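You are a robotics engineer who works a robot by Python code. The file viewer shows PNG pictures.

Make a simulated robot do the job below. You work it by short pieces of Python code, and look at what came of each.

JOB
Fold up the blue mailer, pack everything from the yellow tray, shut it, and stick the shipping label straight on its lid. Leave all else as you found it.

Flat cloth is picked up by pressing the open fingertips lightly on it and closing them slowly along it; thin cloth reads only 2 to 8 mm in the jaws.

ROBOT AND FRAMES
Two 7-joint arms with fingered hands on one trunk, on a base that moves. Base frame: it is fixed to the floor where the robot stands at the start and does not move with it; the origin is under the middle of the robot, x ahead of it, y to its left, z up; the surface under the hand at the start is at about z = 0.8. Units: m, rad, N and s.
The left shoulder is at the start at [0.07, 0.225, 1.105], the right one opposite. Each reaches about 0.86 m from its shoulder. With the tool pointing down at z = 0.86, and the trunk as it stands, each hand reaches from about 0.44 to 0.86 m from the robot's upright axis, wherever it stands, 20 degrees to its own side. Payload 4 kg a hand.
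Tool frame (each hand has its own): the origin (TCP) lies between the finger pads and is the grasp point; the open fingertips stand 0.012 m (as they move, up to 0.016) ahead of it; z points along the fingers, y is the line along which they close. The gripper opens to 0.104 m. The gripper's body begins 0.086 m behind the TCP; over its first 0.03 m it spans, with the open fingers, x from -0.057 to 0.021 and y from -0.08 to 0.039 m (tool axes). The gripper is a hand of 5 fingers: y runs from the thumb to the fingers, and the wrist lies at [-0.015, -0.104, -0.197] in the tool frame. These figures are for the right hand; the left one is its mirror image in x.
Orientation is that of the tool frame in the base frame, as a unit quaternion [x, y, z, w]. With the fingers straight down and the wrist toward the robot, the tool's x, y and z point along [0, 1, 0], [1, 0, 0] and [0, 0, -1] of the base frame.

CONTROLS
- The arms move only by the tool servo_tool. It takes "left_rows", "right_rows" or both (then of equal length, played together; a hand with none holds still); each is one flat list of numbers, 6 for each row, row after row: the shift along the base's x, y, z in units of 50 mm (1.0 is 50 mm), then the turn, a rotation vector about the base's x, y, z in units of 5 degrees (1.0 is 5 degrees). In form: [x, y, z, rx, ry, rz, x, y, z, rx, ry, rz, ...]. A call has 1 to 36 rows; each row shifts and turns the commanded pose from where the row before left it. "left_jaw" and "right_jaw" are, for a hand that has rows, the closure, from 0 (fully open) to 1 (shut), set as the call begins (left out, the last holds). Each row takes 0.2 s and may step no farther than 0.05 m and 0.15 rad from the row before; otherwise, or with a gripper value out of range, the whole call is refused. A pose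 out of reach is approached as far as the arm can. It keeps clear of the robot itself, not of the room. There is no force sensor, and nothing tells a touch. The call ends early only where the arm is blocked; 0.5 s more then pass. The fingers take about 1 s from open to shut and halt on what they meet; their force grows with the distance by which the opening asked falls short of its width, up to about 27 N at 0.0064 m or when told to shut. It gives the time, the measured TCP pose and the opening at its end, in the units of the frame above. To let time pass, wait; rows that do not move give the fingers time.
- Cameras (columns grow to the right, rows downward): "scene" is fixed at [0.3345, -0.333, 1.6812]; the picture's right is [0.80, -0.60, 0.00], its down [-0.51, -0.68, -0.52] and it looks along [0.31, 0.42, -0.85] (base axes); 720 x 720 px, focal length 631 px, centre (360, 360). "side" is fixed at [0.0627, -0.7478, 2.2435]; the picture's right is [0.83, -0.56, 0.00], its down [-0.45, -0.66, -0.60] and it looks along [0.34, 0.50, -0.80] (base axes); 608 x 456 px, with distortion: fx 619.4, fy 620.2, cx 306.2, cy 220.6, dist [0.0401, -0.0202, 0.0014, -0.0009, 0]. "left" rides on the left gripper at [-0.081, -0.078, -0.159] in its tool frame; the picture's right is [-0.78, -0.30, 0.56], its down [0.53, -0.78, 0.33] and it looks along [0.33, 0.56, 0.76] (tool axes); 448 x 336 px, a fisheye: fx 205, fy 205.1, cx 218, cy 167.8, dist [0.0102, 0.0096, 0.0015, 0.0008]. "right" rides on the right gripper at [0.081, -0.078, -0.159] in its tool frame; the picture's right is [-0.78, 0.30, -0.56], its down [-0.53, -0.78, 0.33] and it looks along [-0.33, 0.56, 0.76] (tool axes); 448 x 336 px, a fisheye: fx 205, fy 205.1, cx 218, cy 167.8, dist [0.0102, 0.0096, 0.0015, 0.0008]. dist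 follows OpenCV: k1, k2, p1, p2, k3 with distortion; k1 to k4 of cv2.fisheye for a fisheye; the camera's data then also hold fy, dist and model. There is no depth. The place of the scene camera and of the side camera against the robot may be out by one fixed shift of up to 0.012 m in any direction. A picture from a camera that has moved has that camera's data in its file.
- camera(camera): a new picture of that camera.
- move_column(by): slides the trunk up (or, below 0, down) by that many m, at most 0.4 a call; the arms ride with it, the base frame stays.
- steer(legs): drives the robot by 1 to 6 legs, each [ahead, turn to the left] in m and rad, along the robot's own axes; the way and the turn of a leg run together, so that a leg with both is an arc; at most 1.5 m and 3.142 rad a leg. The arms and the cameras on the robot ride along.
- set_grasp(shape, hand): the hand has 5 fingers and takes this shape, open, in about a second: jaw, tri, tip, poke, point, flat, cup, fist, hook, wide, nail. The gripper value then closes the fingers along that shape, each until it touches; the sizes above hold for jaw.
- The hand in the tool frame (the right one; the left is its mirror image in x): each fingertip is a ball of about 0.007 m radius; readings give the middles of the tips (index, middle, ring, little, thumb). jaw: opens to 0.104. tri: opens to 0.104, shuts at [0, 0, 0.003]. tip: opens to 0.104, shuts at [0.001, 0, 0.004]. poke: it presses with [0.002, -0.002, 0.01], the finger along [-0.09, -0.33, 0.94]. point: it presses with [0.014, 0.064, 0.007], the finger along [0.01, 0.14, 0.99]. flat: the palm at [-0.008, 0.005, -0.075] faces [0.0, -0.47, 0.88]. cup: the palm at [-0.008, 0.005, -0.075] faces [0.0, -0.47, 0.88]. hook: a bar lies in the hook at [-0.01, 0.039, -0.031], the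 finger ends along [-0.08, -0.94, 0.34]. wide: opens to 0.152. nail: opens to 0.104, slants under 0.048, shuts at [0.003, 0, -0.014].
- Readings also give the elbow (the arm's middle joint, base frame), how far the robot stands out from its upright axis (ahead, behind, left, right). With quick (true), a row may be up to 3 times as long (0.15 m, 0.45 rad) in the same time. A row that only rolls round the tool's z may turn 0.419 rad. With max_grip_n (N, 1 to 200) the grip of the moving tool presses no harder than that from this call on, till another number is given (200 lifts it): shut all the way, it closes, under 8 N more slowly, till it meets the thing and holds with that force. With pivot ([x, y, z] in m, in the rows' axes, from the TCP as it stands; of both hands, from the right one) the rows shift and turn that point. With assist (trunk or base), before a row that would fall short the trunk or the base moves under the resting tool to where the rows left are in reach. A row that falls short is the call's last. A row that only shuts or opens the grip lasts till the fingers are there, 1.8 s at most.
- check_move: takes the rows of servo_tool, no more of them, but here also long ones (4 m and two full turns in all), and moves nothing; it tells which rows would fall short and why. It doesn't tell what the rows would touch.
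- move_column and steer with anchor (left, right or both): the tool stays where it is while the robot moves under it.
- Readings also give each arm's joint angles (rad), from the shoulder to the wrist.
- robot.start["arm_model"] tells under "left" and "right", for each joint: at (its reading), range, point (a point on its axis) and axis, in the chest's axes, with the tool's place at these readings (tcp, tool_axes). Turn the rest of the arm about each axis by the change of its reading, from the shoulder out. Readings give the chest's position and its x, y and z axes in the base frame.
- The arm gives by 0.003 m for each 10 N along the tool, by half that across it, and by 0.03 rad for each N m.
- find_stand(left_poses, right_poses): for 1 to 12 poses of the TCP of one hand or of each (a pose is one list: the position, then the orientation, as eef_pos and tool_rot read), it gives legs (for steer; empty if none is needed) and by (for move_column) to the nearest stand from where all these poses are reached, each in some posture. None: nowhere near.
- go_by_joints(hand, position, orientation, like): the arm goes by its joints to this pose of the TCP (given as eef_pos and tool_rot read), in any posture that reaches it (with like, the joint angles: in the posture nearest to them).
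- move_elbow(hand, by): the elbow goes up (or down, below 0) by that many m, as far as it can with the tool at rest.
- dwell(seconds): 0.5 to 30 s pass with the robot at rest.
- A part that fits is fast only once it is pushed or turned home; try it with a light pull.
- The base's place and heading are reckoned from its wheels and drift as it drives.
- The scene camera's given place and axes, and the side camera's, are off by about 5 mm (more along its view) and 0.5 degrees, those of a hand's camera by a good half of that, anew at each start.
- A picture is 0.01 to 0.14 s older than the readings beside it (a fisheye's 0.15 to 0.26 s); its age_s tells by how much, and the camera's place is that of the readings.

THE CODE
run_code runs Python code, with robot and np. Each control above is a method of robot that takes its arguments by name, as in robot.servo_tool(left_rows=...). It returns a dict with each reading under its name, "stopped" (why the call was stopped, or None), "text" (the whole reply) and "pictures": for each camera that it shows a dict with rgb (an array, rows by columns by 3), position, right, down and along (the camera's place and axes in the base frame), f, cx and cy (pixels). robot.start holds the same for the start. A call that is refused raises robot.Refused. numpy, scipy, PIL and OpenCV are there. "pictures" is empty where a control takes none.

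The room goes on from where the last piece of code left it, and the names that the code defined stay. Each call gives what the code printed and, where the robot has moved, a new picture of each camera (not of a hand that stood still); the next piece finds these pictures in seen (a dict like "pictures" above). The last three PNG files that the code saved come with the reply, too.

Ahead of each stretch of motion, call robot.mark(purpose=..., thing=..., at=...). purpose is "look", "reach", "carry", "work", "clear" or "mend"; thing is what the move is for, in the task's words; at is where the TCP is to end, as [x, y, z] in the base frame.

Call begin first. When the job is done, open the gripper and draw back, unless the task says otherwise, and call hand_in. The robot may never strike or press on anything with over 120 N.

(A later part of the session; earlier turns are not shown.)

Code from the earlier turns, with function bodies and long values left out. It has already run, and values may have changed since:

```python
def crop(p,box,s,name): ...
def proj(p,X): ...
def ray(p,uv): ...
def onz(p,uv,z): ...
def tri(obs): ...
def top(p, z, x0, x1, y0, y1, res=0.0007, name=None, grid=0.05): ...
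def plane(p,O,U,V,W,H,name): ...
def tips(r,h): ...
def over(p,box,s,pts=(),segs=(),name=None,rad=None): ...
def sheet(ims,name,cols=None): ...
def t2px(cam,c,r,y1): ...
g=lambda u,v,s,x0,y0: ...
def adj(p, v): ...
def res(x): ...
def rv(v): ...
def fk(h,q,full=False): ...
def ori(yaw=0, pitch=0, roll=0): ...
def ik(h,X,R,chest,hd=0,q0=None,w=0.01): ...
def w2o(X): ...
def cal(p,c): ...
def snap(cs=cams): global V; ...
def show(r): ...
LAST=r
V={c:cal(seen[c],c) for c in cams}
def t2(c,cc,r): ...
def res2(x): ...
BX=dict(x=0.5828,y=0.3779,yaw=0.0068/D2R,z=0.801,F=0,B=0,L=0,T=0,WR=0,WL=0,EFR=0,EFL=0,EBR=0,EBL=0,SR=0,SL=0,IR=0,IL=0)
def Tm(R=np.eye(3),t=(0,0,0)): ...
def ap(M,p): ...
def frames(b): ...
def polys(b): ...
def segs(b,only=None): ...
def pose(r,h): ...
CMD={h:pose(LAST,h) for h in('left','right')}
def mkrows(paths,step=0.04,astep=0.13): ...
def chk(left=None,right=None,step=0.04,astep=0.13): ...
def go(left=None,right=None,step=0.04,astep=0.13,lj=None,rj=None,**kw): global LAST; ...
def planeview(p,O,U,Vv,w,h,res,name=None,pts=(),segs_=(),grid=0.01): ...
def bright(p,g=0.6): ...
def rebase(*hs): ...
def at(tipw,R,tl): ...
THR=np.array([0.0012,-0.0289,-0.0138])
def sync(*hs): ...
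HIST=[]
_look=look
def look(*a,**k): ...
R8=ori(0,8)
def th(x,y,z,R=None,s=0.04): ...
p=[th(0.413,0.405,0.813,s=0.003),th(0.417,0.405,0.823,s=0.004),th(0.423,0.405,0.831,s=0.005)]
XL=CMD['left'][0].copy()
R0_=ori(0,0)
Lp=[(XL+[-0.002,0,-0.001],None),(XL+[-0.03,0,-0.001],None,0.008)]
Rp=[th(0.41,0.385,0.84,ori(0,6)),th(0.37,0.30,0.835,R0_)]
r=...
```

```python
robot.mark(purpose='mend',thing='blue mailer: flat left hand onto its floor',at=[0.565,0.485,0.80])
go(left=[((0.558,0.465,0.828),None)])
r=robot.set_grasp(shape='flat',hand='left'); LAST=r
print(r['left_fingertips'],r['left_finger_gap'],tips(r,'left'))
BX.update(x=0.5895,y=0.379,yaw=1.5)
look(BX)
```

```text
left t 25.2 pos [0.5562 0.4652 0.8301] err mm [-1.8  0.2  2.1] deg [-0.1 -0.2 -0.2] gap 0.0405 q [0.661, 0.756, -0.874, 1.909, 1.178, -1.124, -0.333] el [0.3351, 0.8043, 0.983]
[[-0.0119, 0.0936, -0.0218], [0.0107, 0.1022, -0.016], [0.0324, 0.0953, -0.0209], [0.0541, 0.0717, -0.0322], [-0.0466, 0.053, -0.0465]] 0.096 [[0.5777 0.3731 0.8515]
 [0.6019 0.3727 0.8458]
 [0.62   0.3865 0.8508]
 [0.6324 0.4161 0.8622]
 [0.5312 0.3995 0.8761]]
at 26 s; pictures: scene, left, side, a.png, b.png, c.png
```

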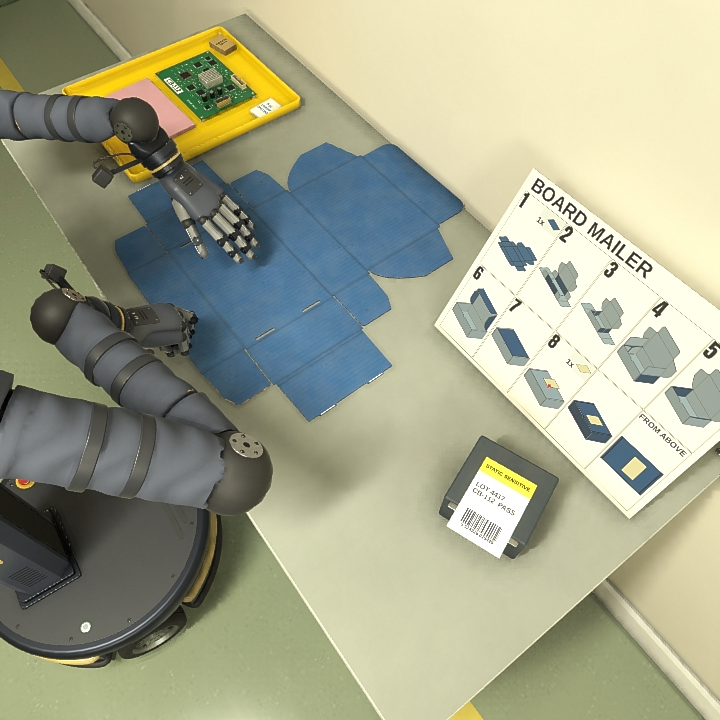

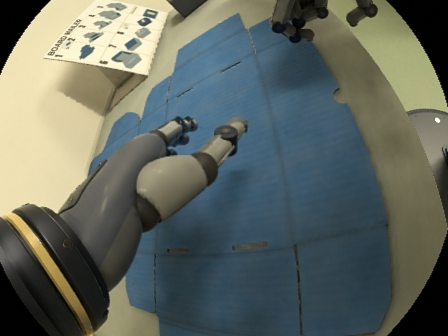

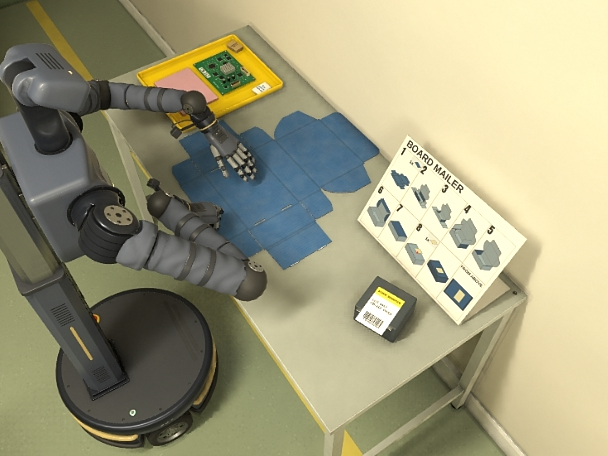

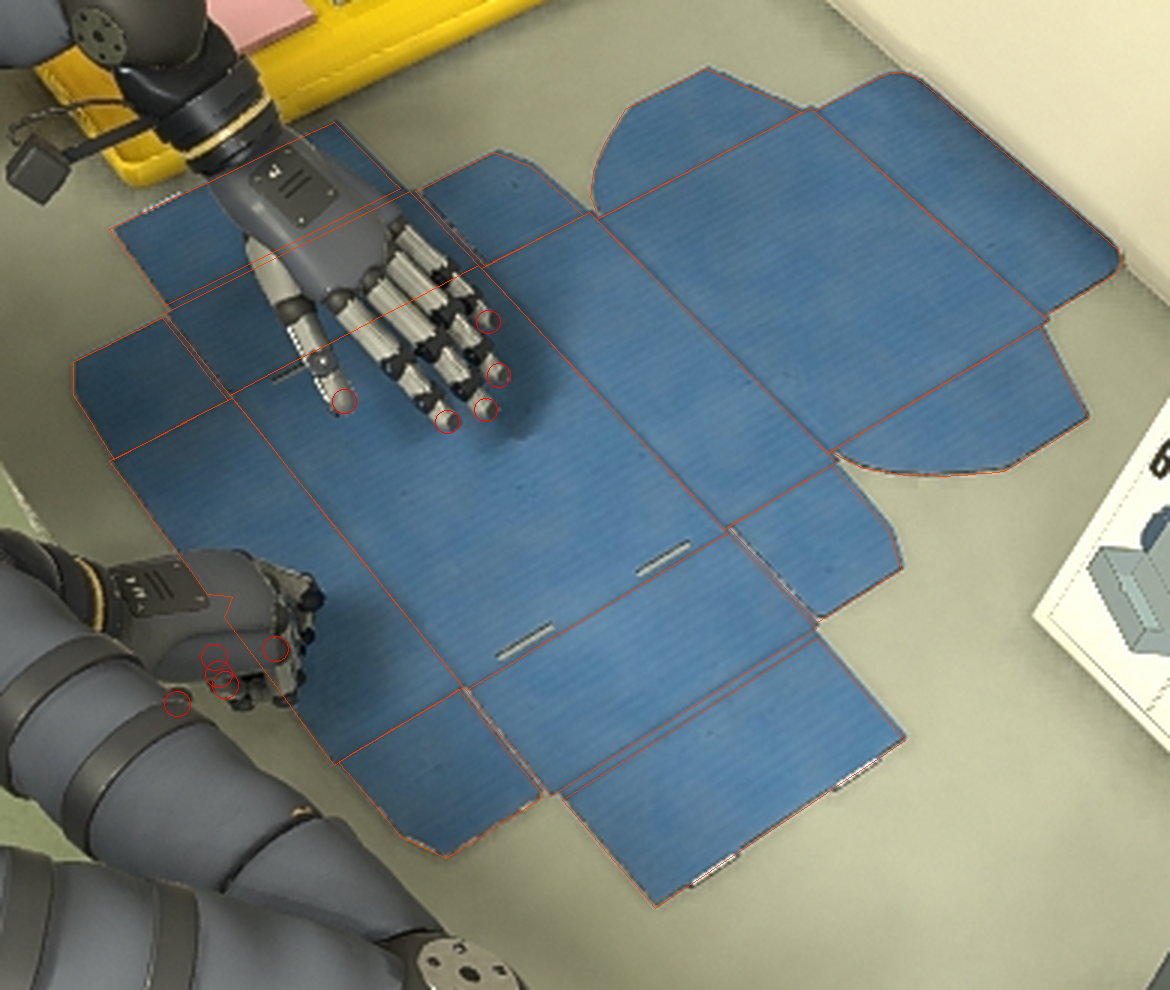

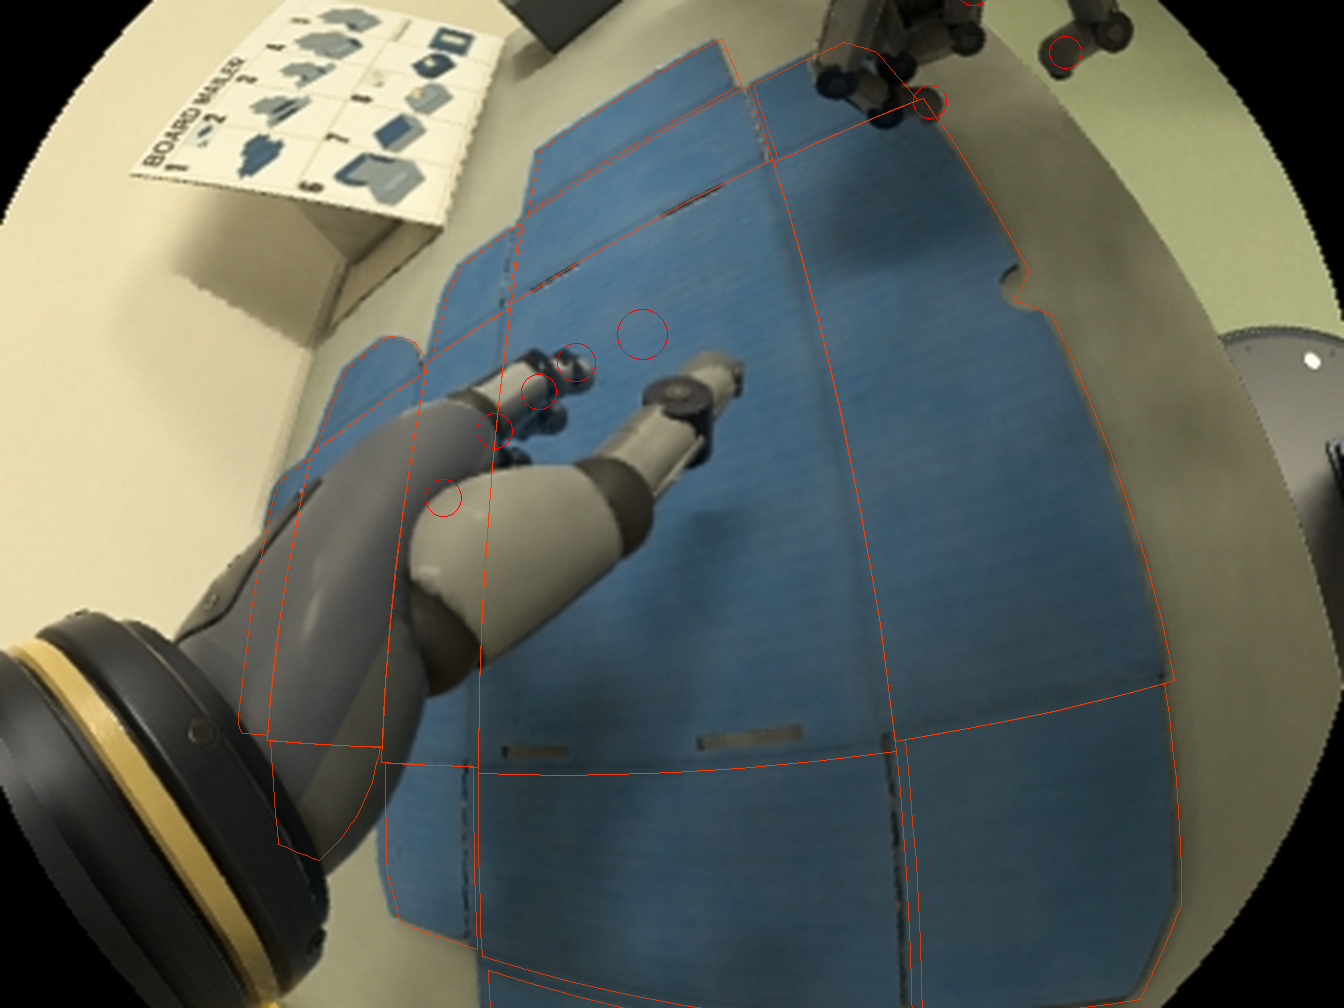

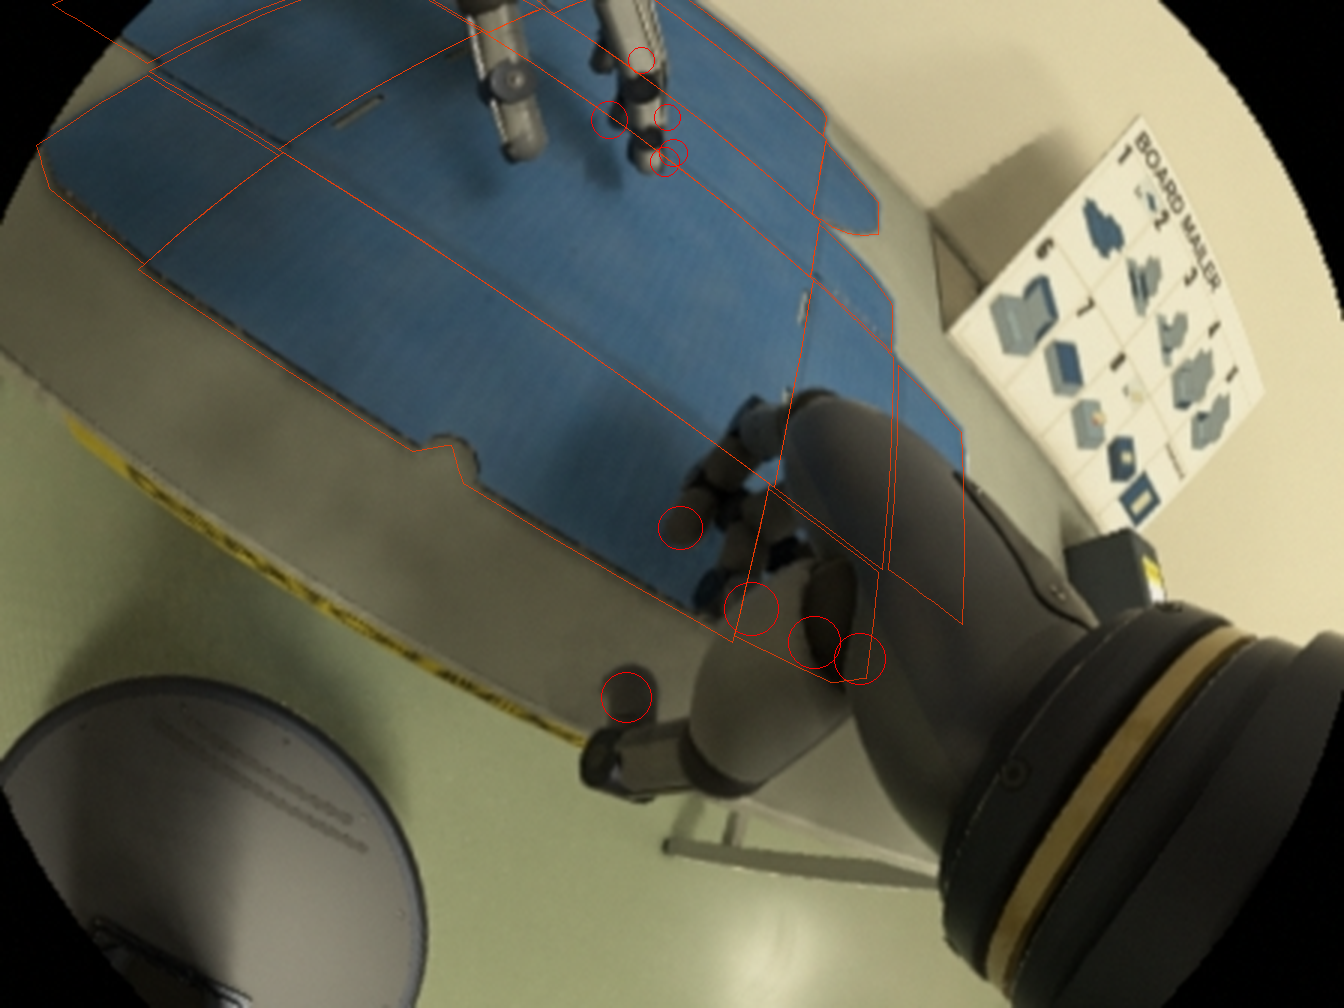

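```python
MIDF=np.array([0.0107,0.1022,-0.016])
RL=ori(-80,5)
def lf(x,y,z,s=0.04,R=None):
    R=RL if R is None else R
    return (at((x,y,z),R,MIDF),R,s)
sync()
Lp=[lf(0.64,0.378,0.815),lf(0.64,0.378,0.8015,0.005)]
Rm=ori(0,-10)
Rp=[th(0.345,0.29,0.83,ori(0,-6)),th(0.325,0.28,0.80,Rm)]
r=chk(left=Lp,right=Rp)
if 'short' not in r['text']:
    robot.mark(purpose='reach',thing='blue mailer: floor',at=list(Lp[-1][0]))
    r=go(left=Lp); print(r['left_fingertips'],tips(r,'left'))
```

```text
sync left [-0.9 -1.1  0.1]
sync right [ 0.4 -0.   0.5]
5 rows: every row is in reach
left fingertips at the last pose, as now bent (base frame): [[0.616, 0.383, 0.807], [0.64, 0.379, 0.802], [0.66, 0.39, 0.806], [0.677, 0.417, 0.815], [0.575, 0.419, 0.828]]
right fingertips at the last pose, as now bent (base frame): [[0.38, 0.281, 0.79], [0.354, 0.27, 0.828], [0.353, 0.254, 0.837], [0.353, 0.242, 0.844], [0.324, 0.28, 0.801]]
left t 27.7 pos [0.6114 0.4772 0.7774] err mm [-0.6  2.2  0.7] deg [-0.4 -0.2 -0.2] gap 0.096 q [0.677, 0.653, -0.859, 1.515, 1.45, -1.066, -0.892] el [0.348, 0.7728, 0.9713]
[[-0.0127, 0.0957, -0.0255], [0.0097, 0.1066, -0.0215], [0.0316, 0.0981, -0.0235], [0.0551, 0.0745, -0.0365], [-0.0403, 0.0567, -0.0472]] [[0.6146 0.3835 0.8118]
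 [0.6386 0.3763 0.8089]
 [0.6587 0.3885 0.8101]
 [0.6776 0.4168 0.8209]
 [0.5804 0.4191 0.8297]]
at 28 s; pictures: scene, left, side
```

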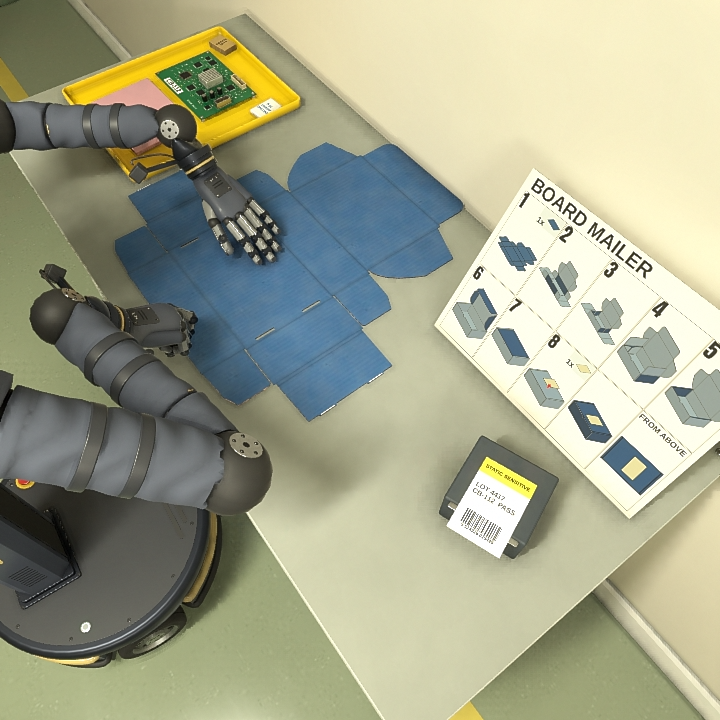

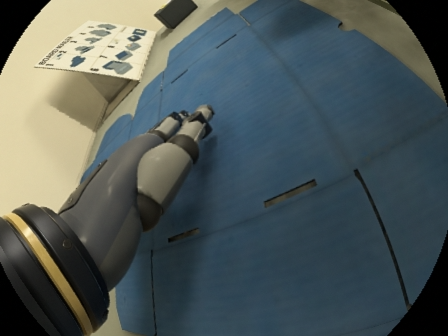

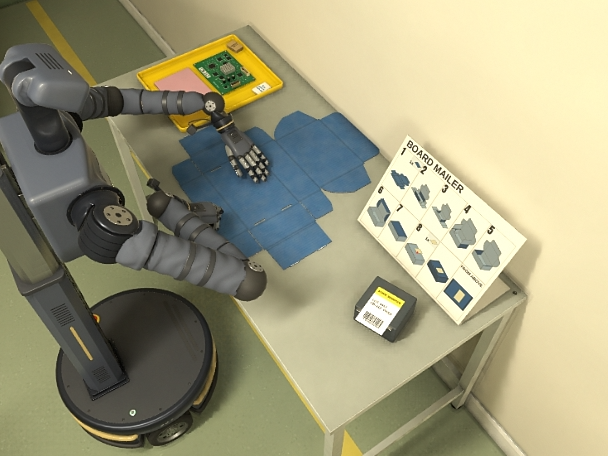

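```python
def resync(*hs):
    rebase(*hs); sync(*hs)
robot.mark(purpose='work',thing='blue mailer: draw it to the table edge',at=[0.52,0.48,0.777])
r=robot.steer(legs=[[-0.09,0]]); LAST=r; show(r); print(r['robot x, y, heading'],tips(r,'left'))
resync()
BX.update(x=0.4995,y=0.3835)
look(BX,box=(40,120,430,480))
```

```text
t 29.4 stopped None
left [0.5249, 0.4834, 0.779] [0.995, 0.084, 0.006, 0.049] gap 0.096 q [0.674, 0.654, -0.857, 1.517, 1.456, -1.065, -0.895] el [0.2589, 0.7819, 0.9719]
right [0.31, 0.3046, 0.8251] [0.706, 0.708, 0.0, -0.001] gap 0.0426 q [0.939, 0.546, -1.726, 2.442, 0.215, -1.822, 1.728] el [0.2773, -0.0125, 1.0016]
[-0.0079, 0.3787, -0.051] [[0.5278 0.3898 0.8138]
 [0.5511 0.3818 0.8092]
 [0.573  0.3961 0.812 ]
 [0.5909 0.4231 0.8229]
 [0.4937 0.4256 0.8314]]
sync left [-0.7 -1.3 -1. ]
sync right [ 1.2 -0.7 -1.3]
at 29 s; pictures: scene, right, left, side, a.png, b.png, c.png
```

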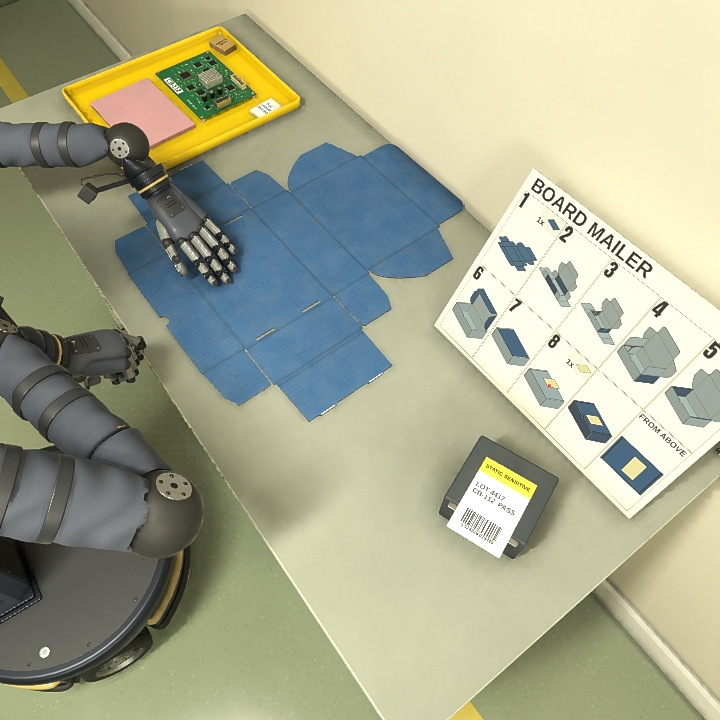

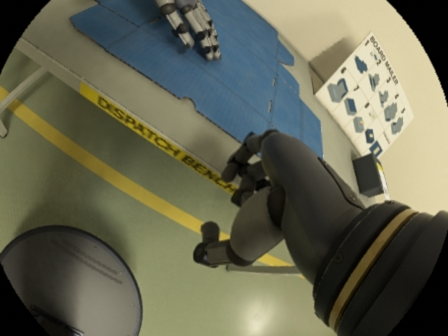

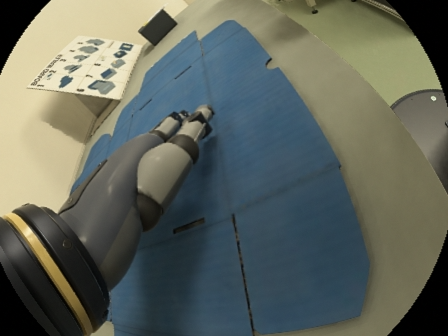

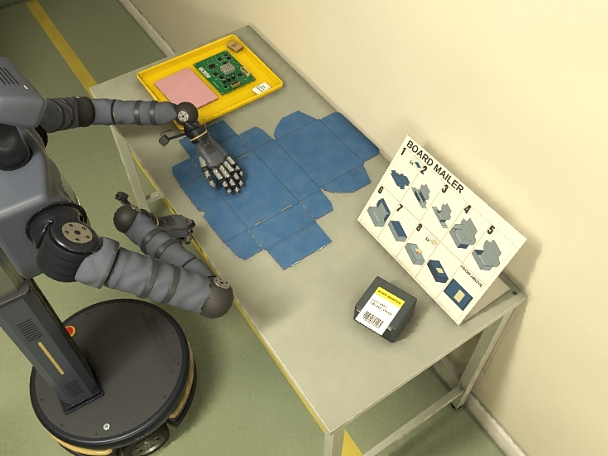

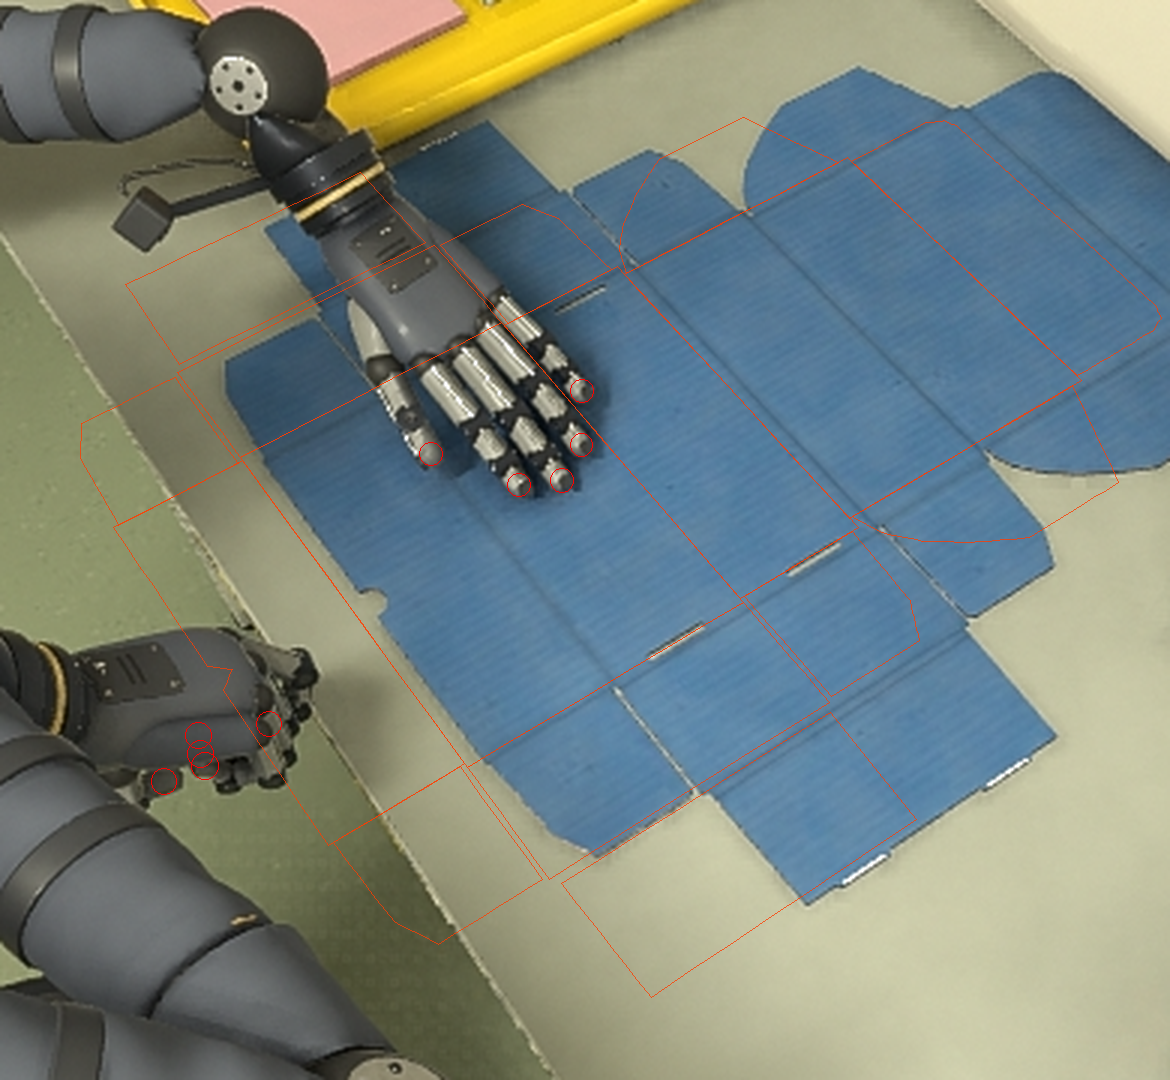

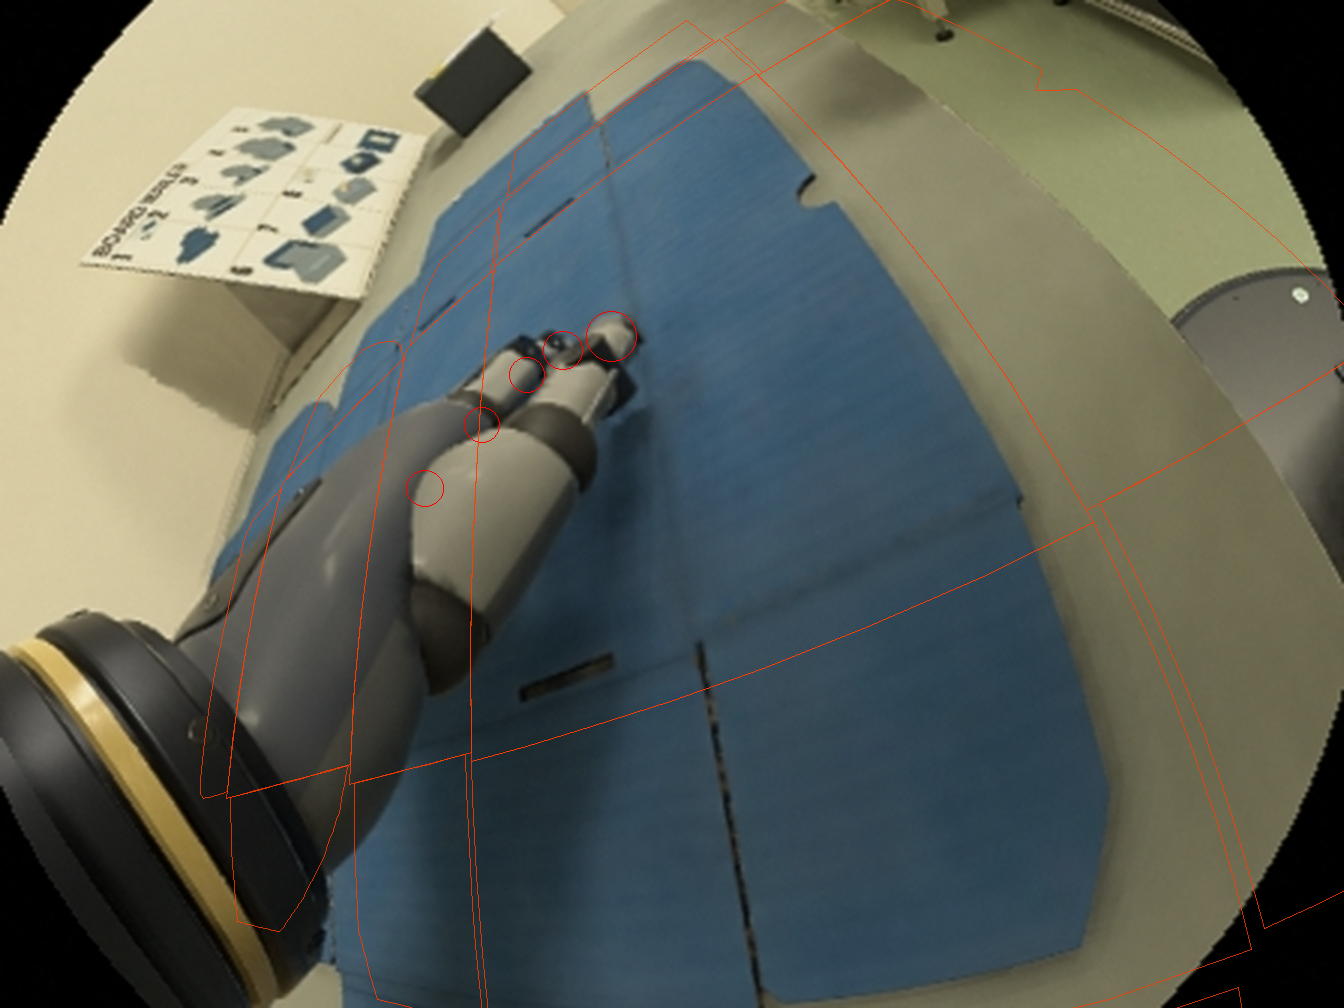

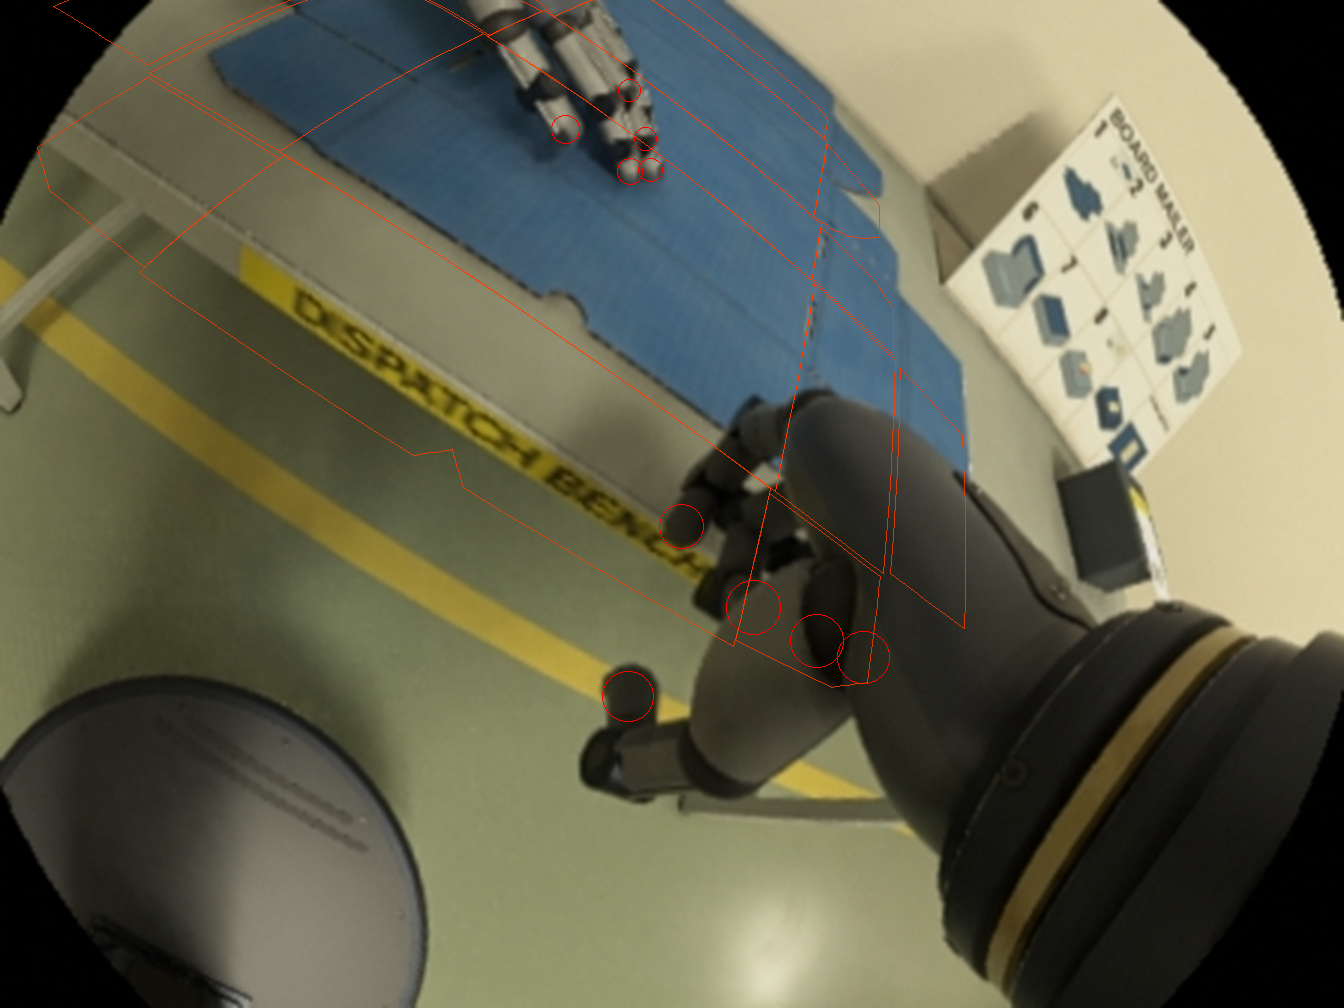

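```python
BX.update(x=0.5895,y=0.379,yaw=1.5)
FL={'left':np.array([[-0.0119,0.0955,-0.024],[0.0107,0.1035,-0.0175],[0.0324,0.097,-0.022],[0.055,0.0745,-0.0365],[-0.0403,0.0567,-0.0472]])}
FL['right']=FL['left']*[-1,1,1]
def ft(h,X,o,s=0.04,k=1):
    R=ori(*o) if len(o)<=3 and np.ndim(o)==1 else o
    return (at(X,R,FL[h][k]),R,s)
Lp=[ft('left',(0.56,0.40,0.84),(-75,5)),ft('left',(0.66,0.60,0.845),(-15,10)),ft('left',(0.695,0.634,0.82),(-5,10)),ft('left',(0.695,0.634,0.802),(-5,10),0.01)]
robot.mark(purpose='mend',thing='blue mailer: fingertips behind the rear edges of its side flaps',at=list(Lp[-1][0]))
r=robot.set_grasp(shape='flat',hand='right'); LAST=r; print(tips(r,'right'))
Rp=[ft('right',(0.45,0.27,0.85),(0,0)),ft('right',(0.67,0.14,0.845),(5,10)),ft('right',(0.708,0.124,0.82),(5,10)),ft('right',(0.708,0.124,0.802),(5,10),0.01)]
r=chk(left=Lp,right=Rp)
if 'short' not in r['text']:
    r=go(left=Lp,right=Rp,lj=0,rj=0,step=0.045,astep=0.14); print(r['left_fingertips'],r['right_fingertips']); print(tips(r,'left'),tips(r,'right'))
    look(BX,box=(40,120,430,480))
```

```text
[[0.403  0.3159 0.8467]
 [0.4134 0.2939 0.8409]
 [0.4022 0.2711 0.8438]
 [0.3767 0.2477 0.8522]
 [0.3634 0.3518 0.8724]]
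15 rows: every row is in reach
left fingertips at the last pose, as now bent (base frame): [[0.685, 0.612, 0.808], [0.697, 0.634, 0.804], [0.69, 0.657, 0.808], [0.668, 0.681, 0.816], [0.639, 0.588, 0.823]]
right fingertips at the last pose, as now bent (base frame): [[0.695, 0.145, 0.805], [0.708, 0.124, 0.802], [0.698, 0.101, 0.802], [0.675, 0.075, 0.806], [0.648, 0.178, 0.823]]
left t 33.6 pos [0.5955 0.6323 0.7659] err mm [-0.1  0.3 -0.9] deg [-0.1 -0.2  0.1] gap 0.096 q [0.339, 0.709, -0.534, 1.691, 0.358, -0.901, 0.579] el [0.1842, 0.8032, 0.9364]
right t 33.6 pos [0.6094 0.1276 0.7694] err mm [0.8 1.6 2.6] deg [ 0.1 -0.1  0.1] gap 0.0 q [1.108, 0.815, -1.62, 1.559, 0.408, -0.674, 1.211] el [0.2542, -0.0827, 1.0676]
[[-0.0127, 0.0957, -0.0255], [0.0109, 0.1067, -0.021], [0.0329, 0.0969, -0.0234], [0.0551, 0.0745, -0.0365], [-0.0403, 0.0567, -0.0472]] [[0.0109, 0.0969, -0.0248], [-0.0109, 0.1066, -0.0197], [-0.0332, 0.0972, -0.0244], [-0.0537, 0.0749, -0.0356], [0.0391, 0.057, -0.0463]]
[[0.6837 0.612  0.808 ]
 [0.6973 0.6346 0.8055]
 [0.6892 0.6573 0.8061]
 [0.6668 0.6816 0.815 ]
 [0.6393 0.5882 0.8225]] [[0.6991 0.1465 0.8109]
 [0.7114 0.1258 0.8076]
 [0.7034 0.1026 0.8105]
 [0.6814 0.0801 0.8175]
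 [0.6537 0.1707 0.8251]]
at 34 s; pictures: scene, right, left, side, a.png, b.png, c.png
```

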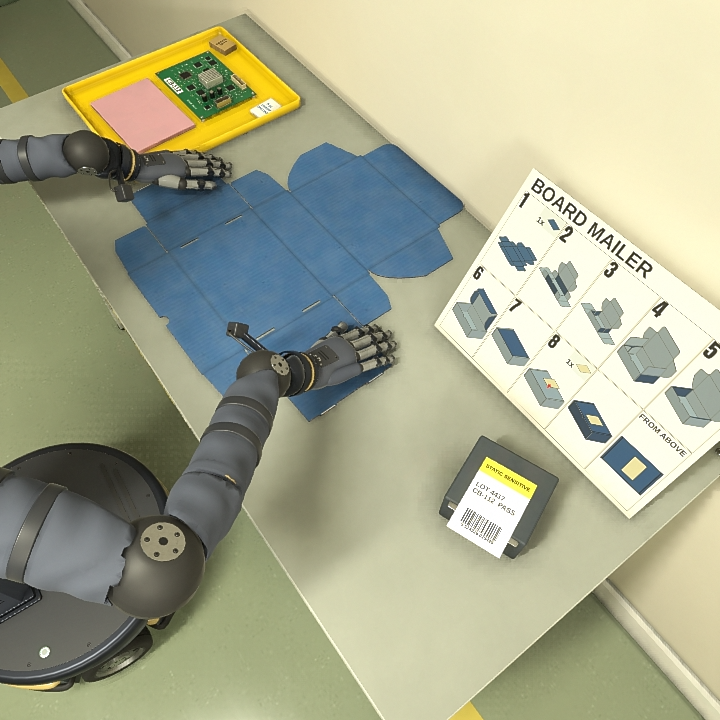

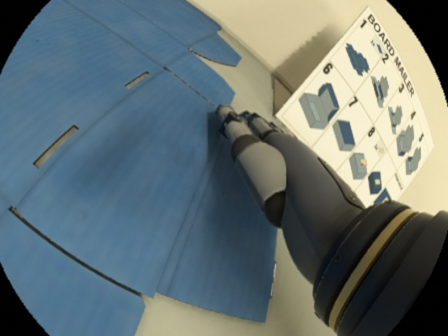

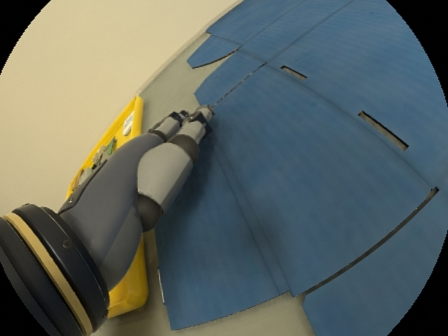

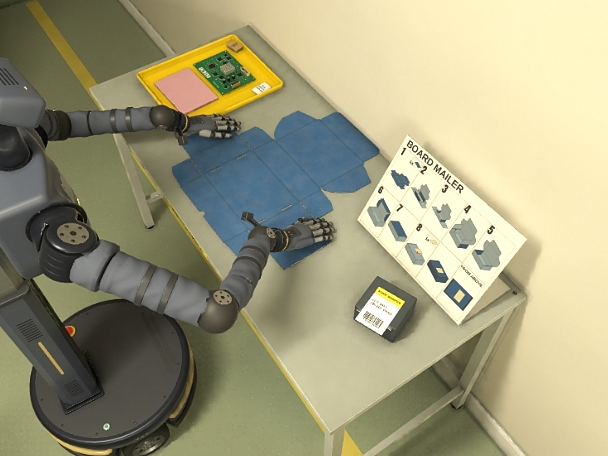

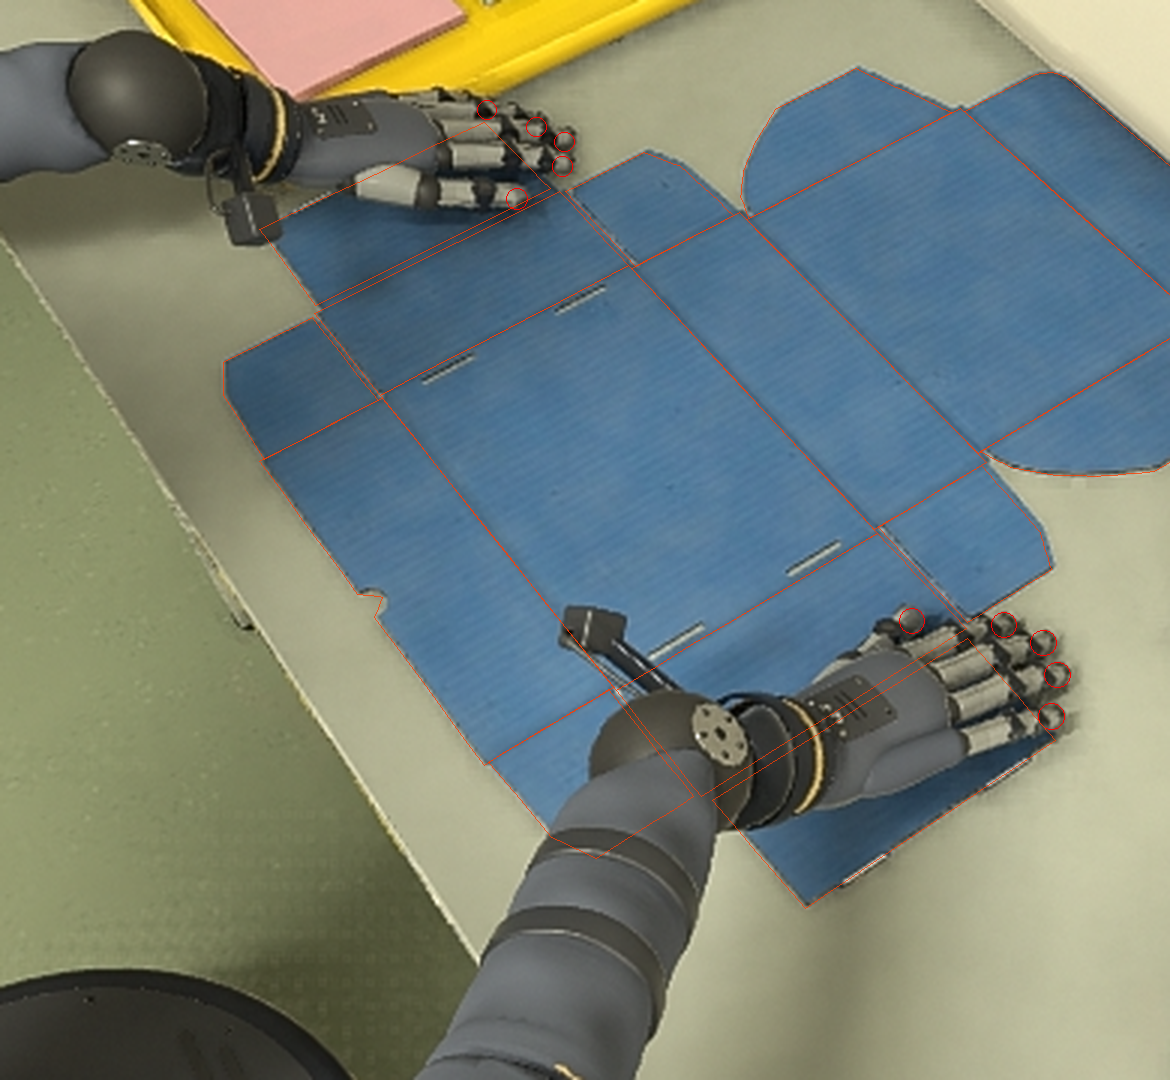

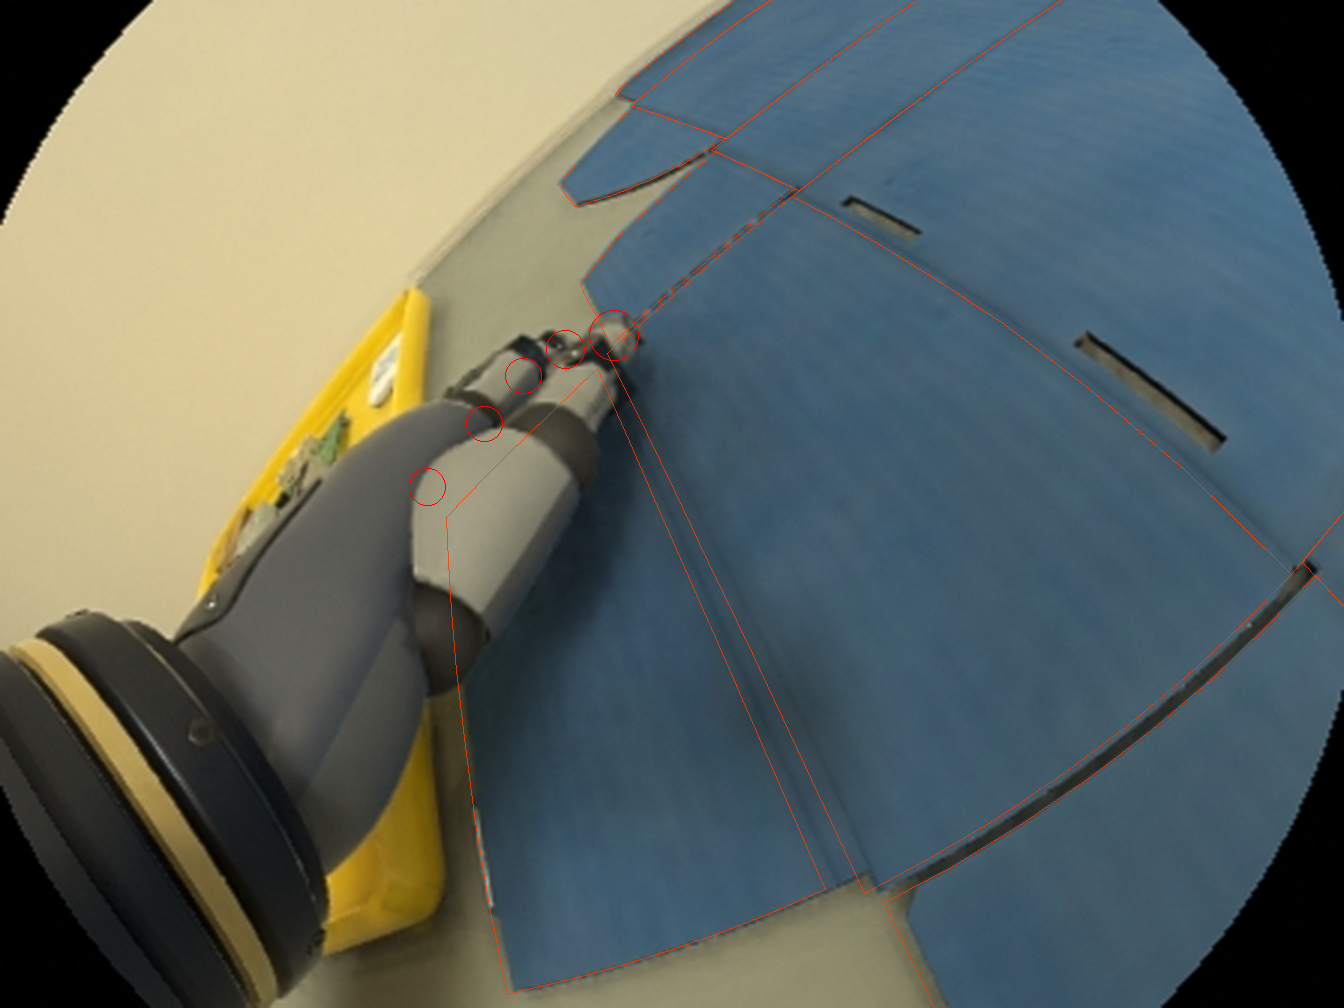

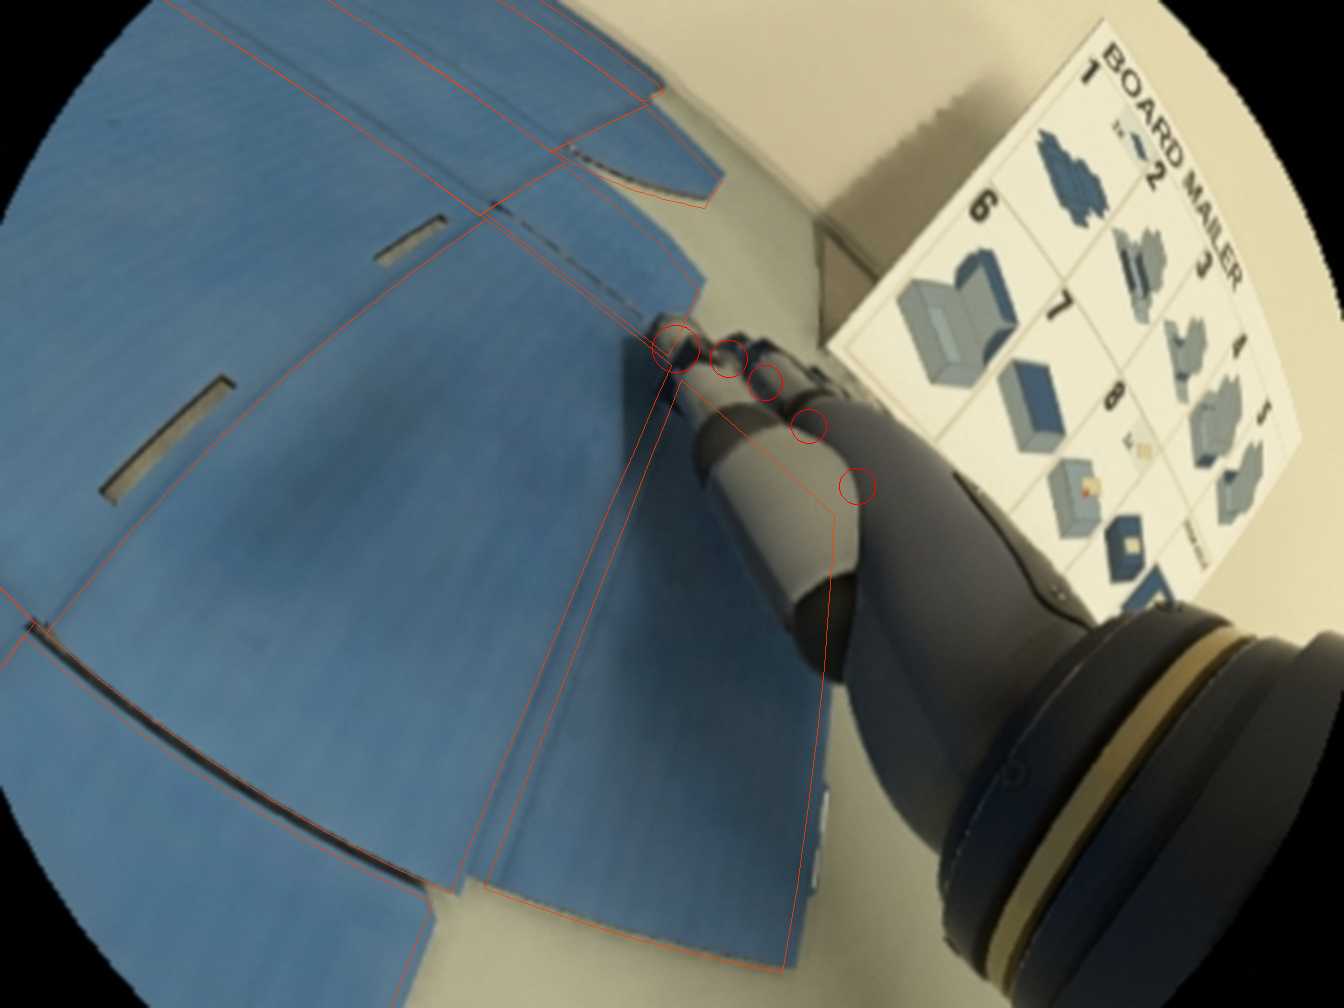

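```python
robot.mark(purpose='work',thing='blue mailer: draw it to the table edge',at=list(ft('right',(0.50,0.124,0.802),(5,10))[0]))
r=go(left=[ft('left',(0.625,0.634,0.802),(-5,10),0.015)],right=[ft('right',(0.630,0.124,0.8015),(5,10),0.015)])
print(tips(r,'left'),tips(r,'right'))
BX.update(x=0.53,yaw=0.5)
look(BX,box=(40,120,430,480))
```

```text
left t 35.3 pos [0.5269 0.6326 0.7676] err mm [1.3 0.6 0.8] deg [ 0.  -0.5  0. ] gap 0.0 q [0.127, 0.81, -0.478, 1.934, 0.267, -0.925, 0.714] el [0.1301, 0.8328, 0.9447]
right t 35.3 pos [0.5291 0.1261 0.7692] err mm [-1.5  0.1  2.9] deg [ 0.  -0.2  0.1] gap 0.0 q [1.002, 0.977, -1.595, 1.855, 0.227, -0.789, 1.347] el [0.2074, -0.1186, 1.0642]
[[0.6161 0.6131 0.8089]
 [0.6281 0.6347 0.806 ]
 [0.6212 0.657  0.8087]
 [0.598  0.6817 0.8171]
 [0.5704 0.5883 0.8243]] [[0.6187 0.1451 0.8108]
 [0.6322 0.1257 0.8088]
 [0.623  0.1012 0.8105]
 [0.601  0.0786 0.8175]
 [0.5733 0.1693 0.8249]]
at 35 s; pictures: scene, right, left, side, a.png, b.png, c.png
```

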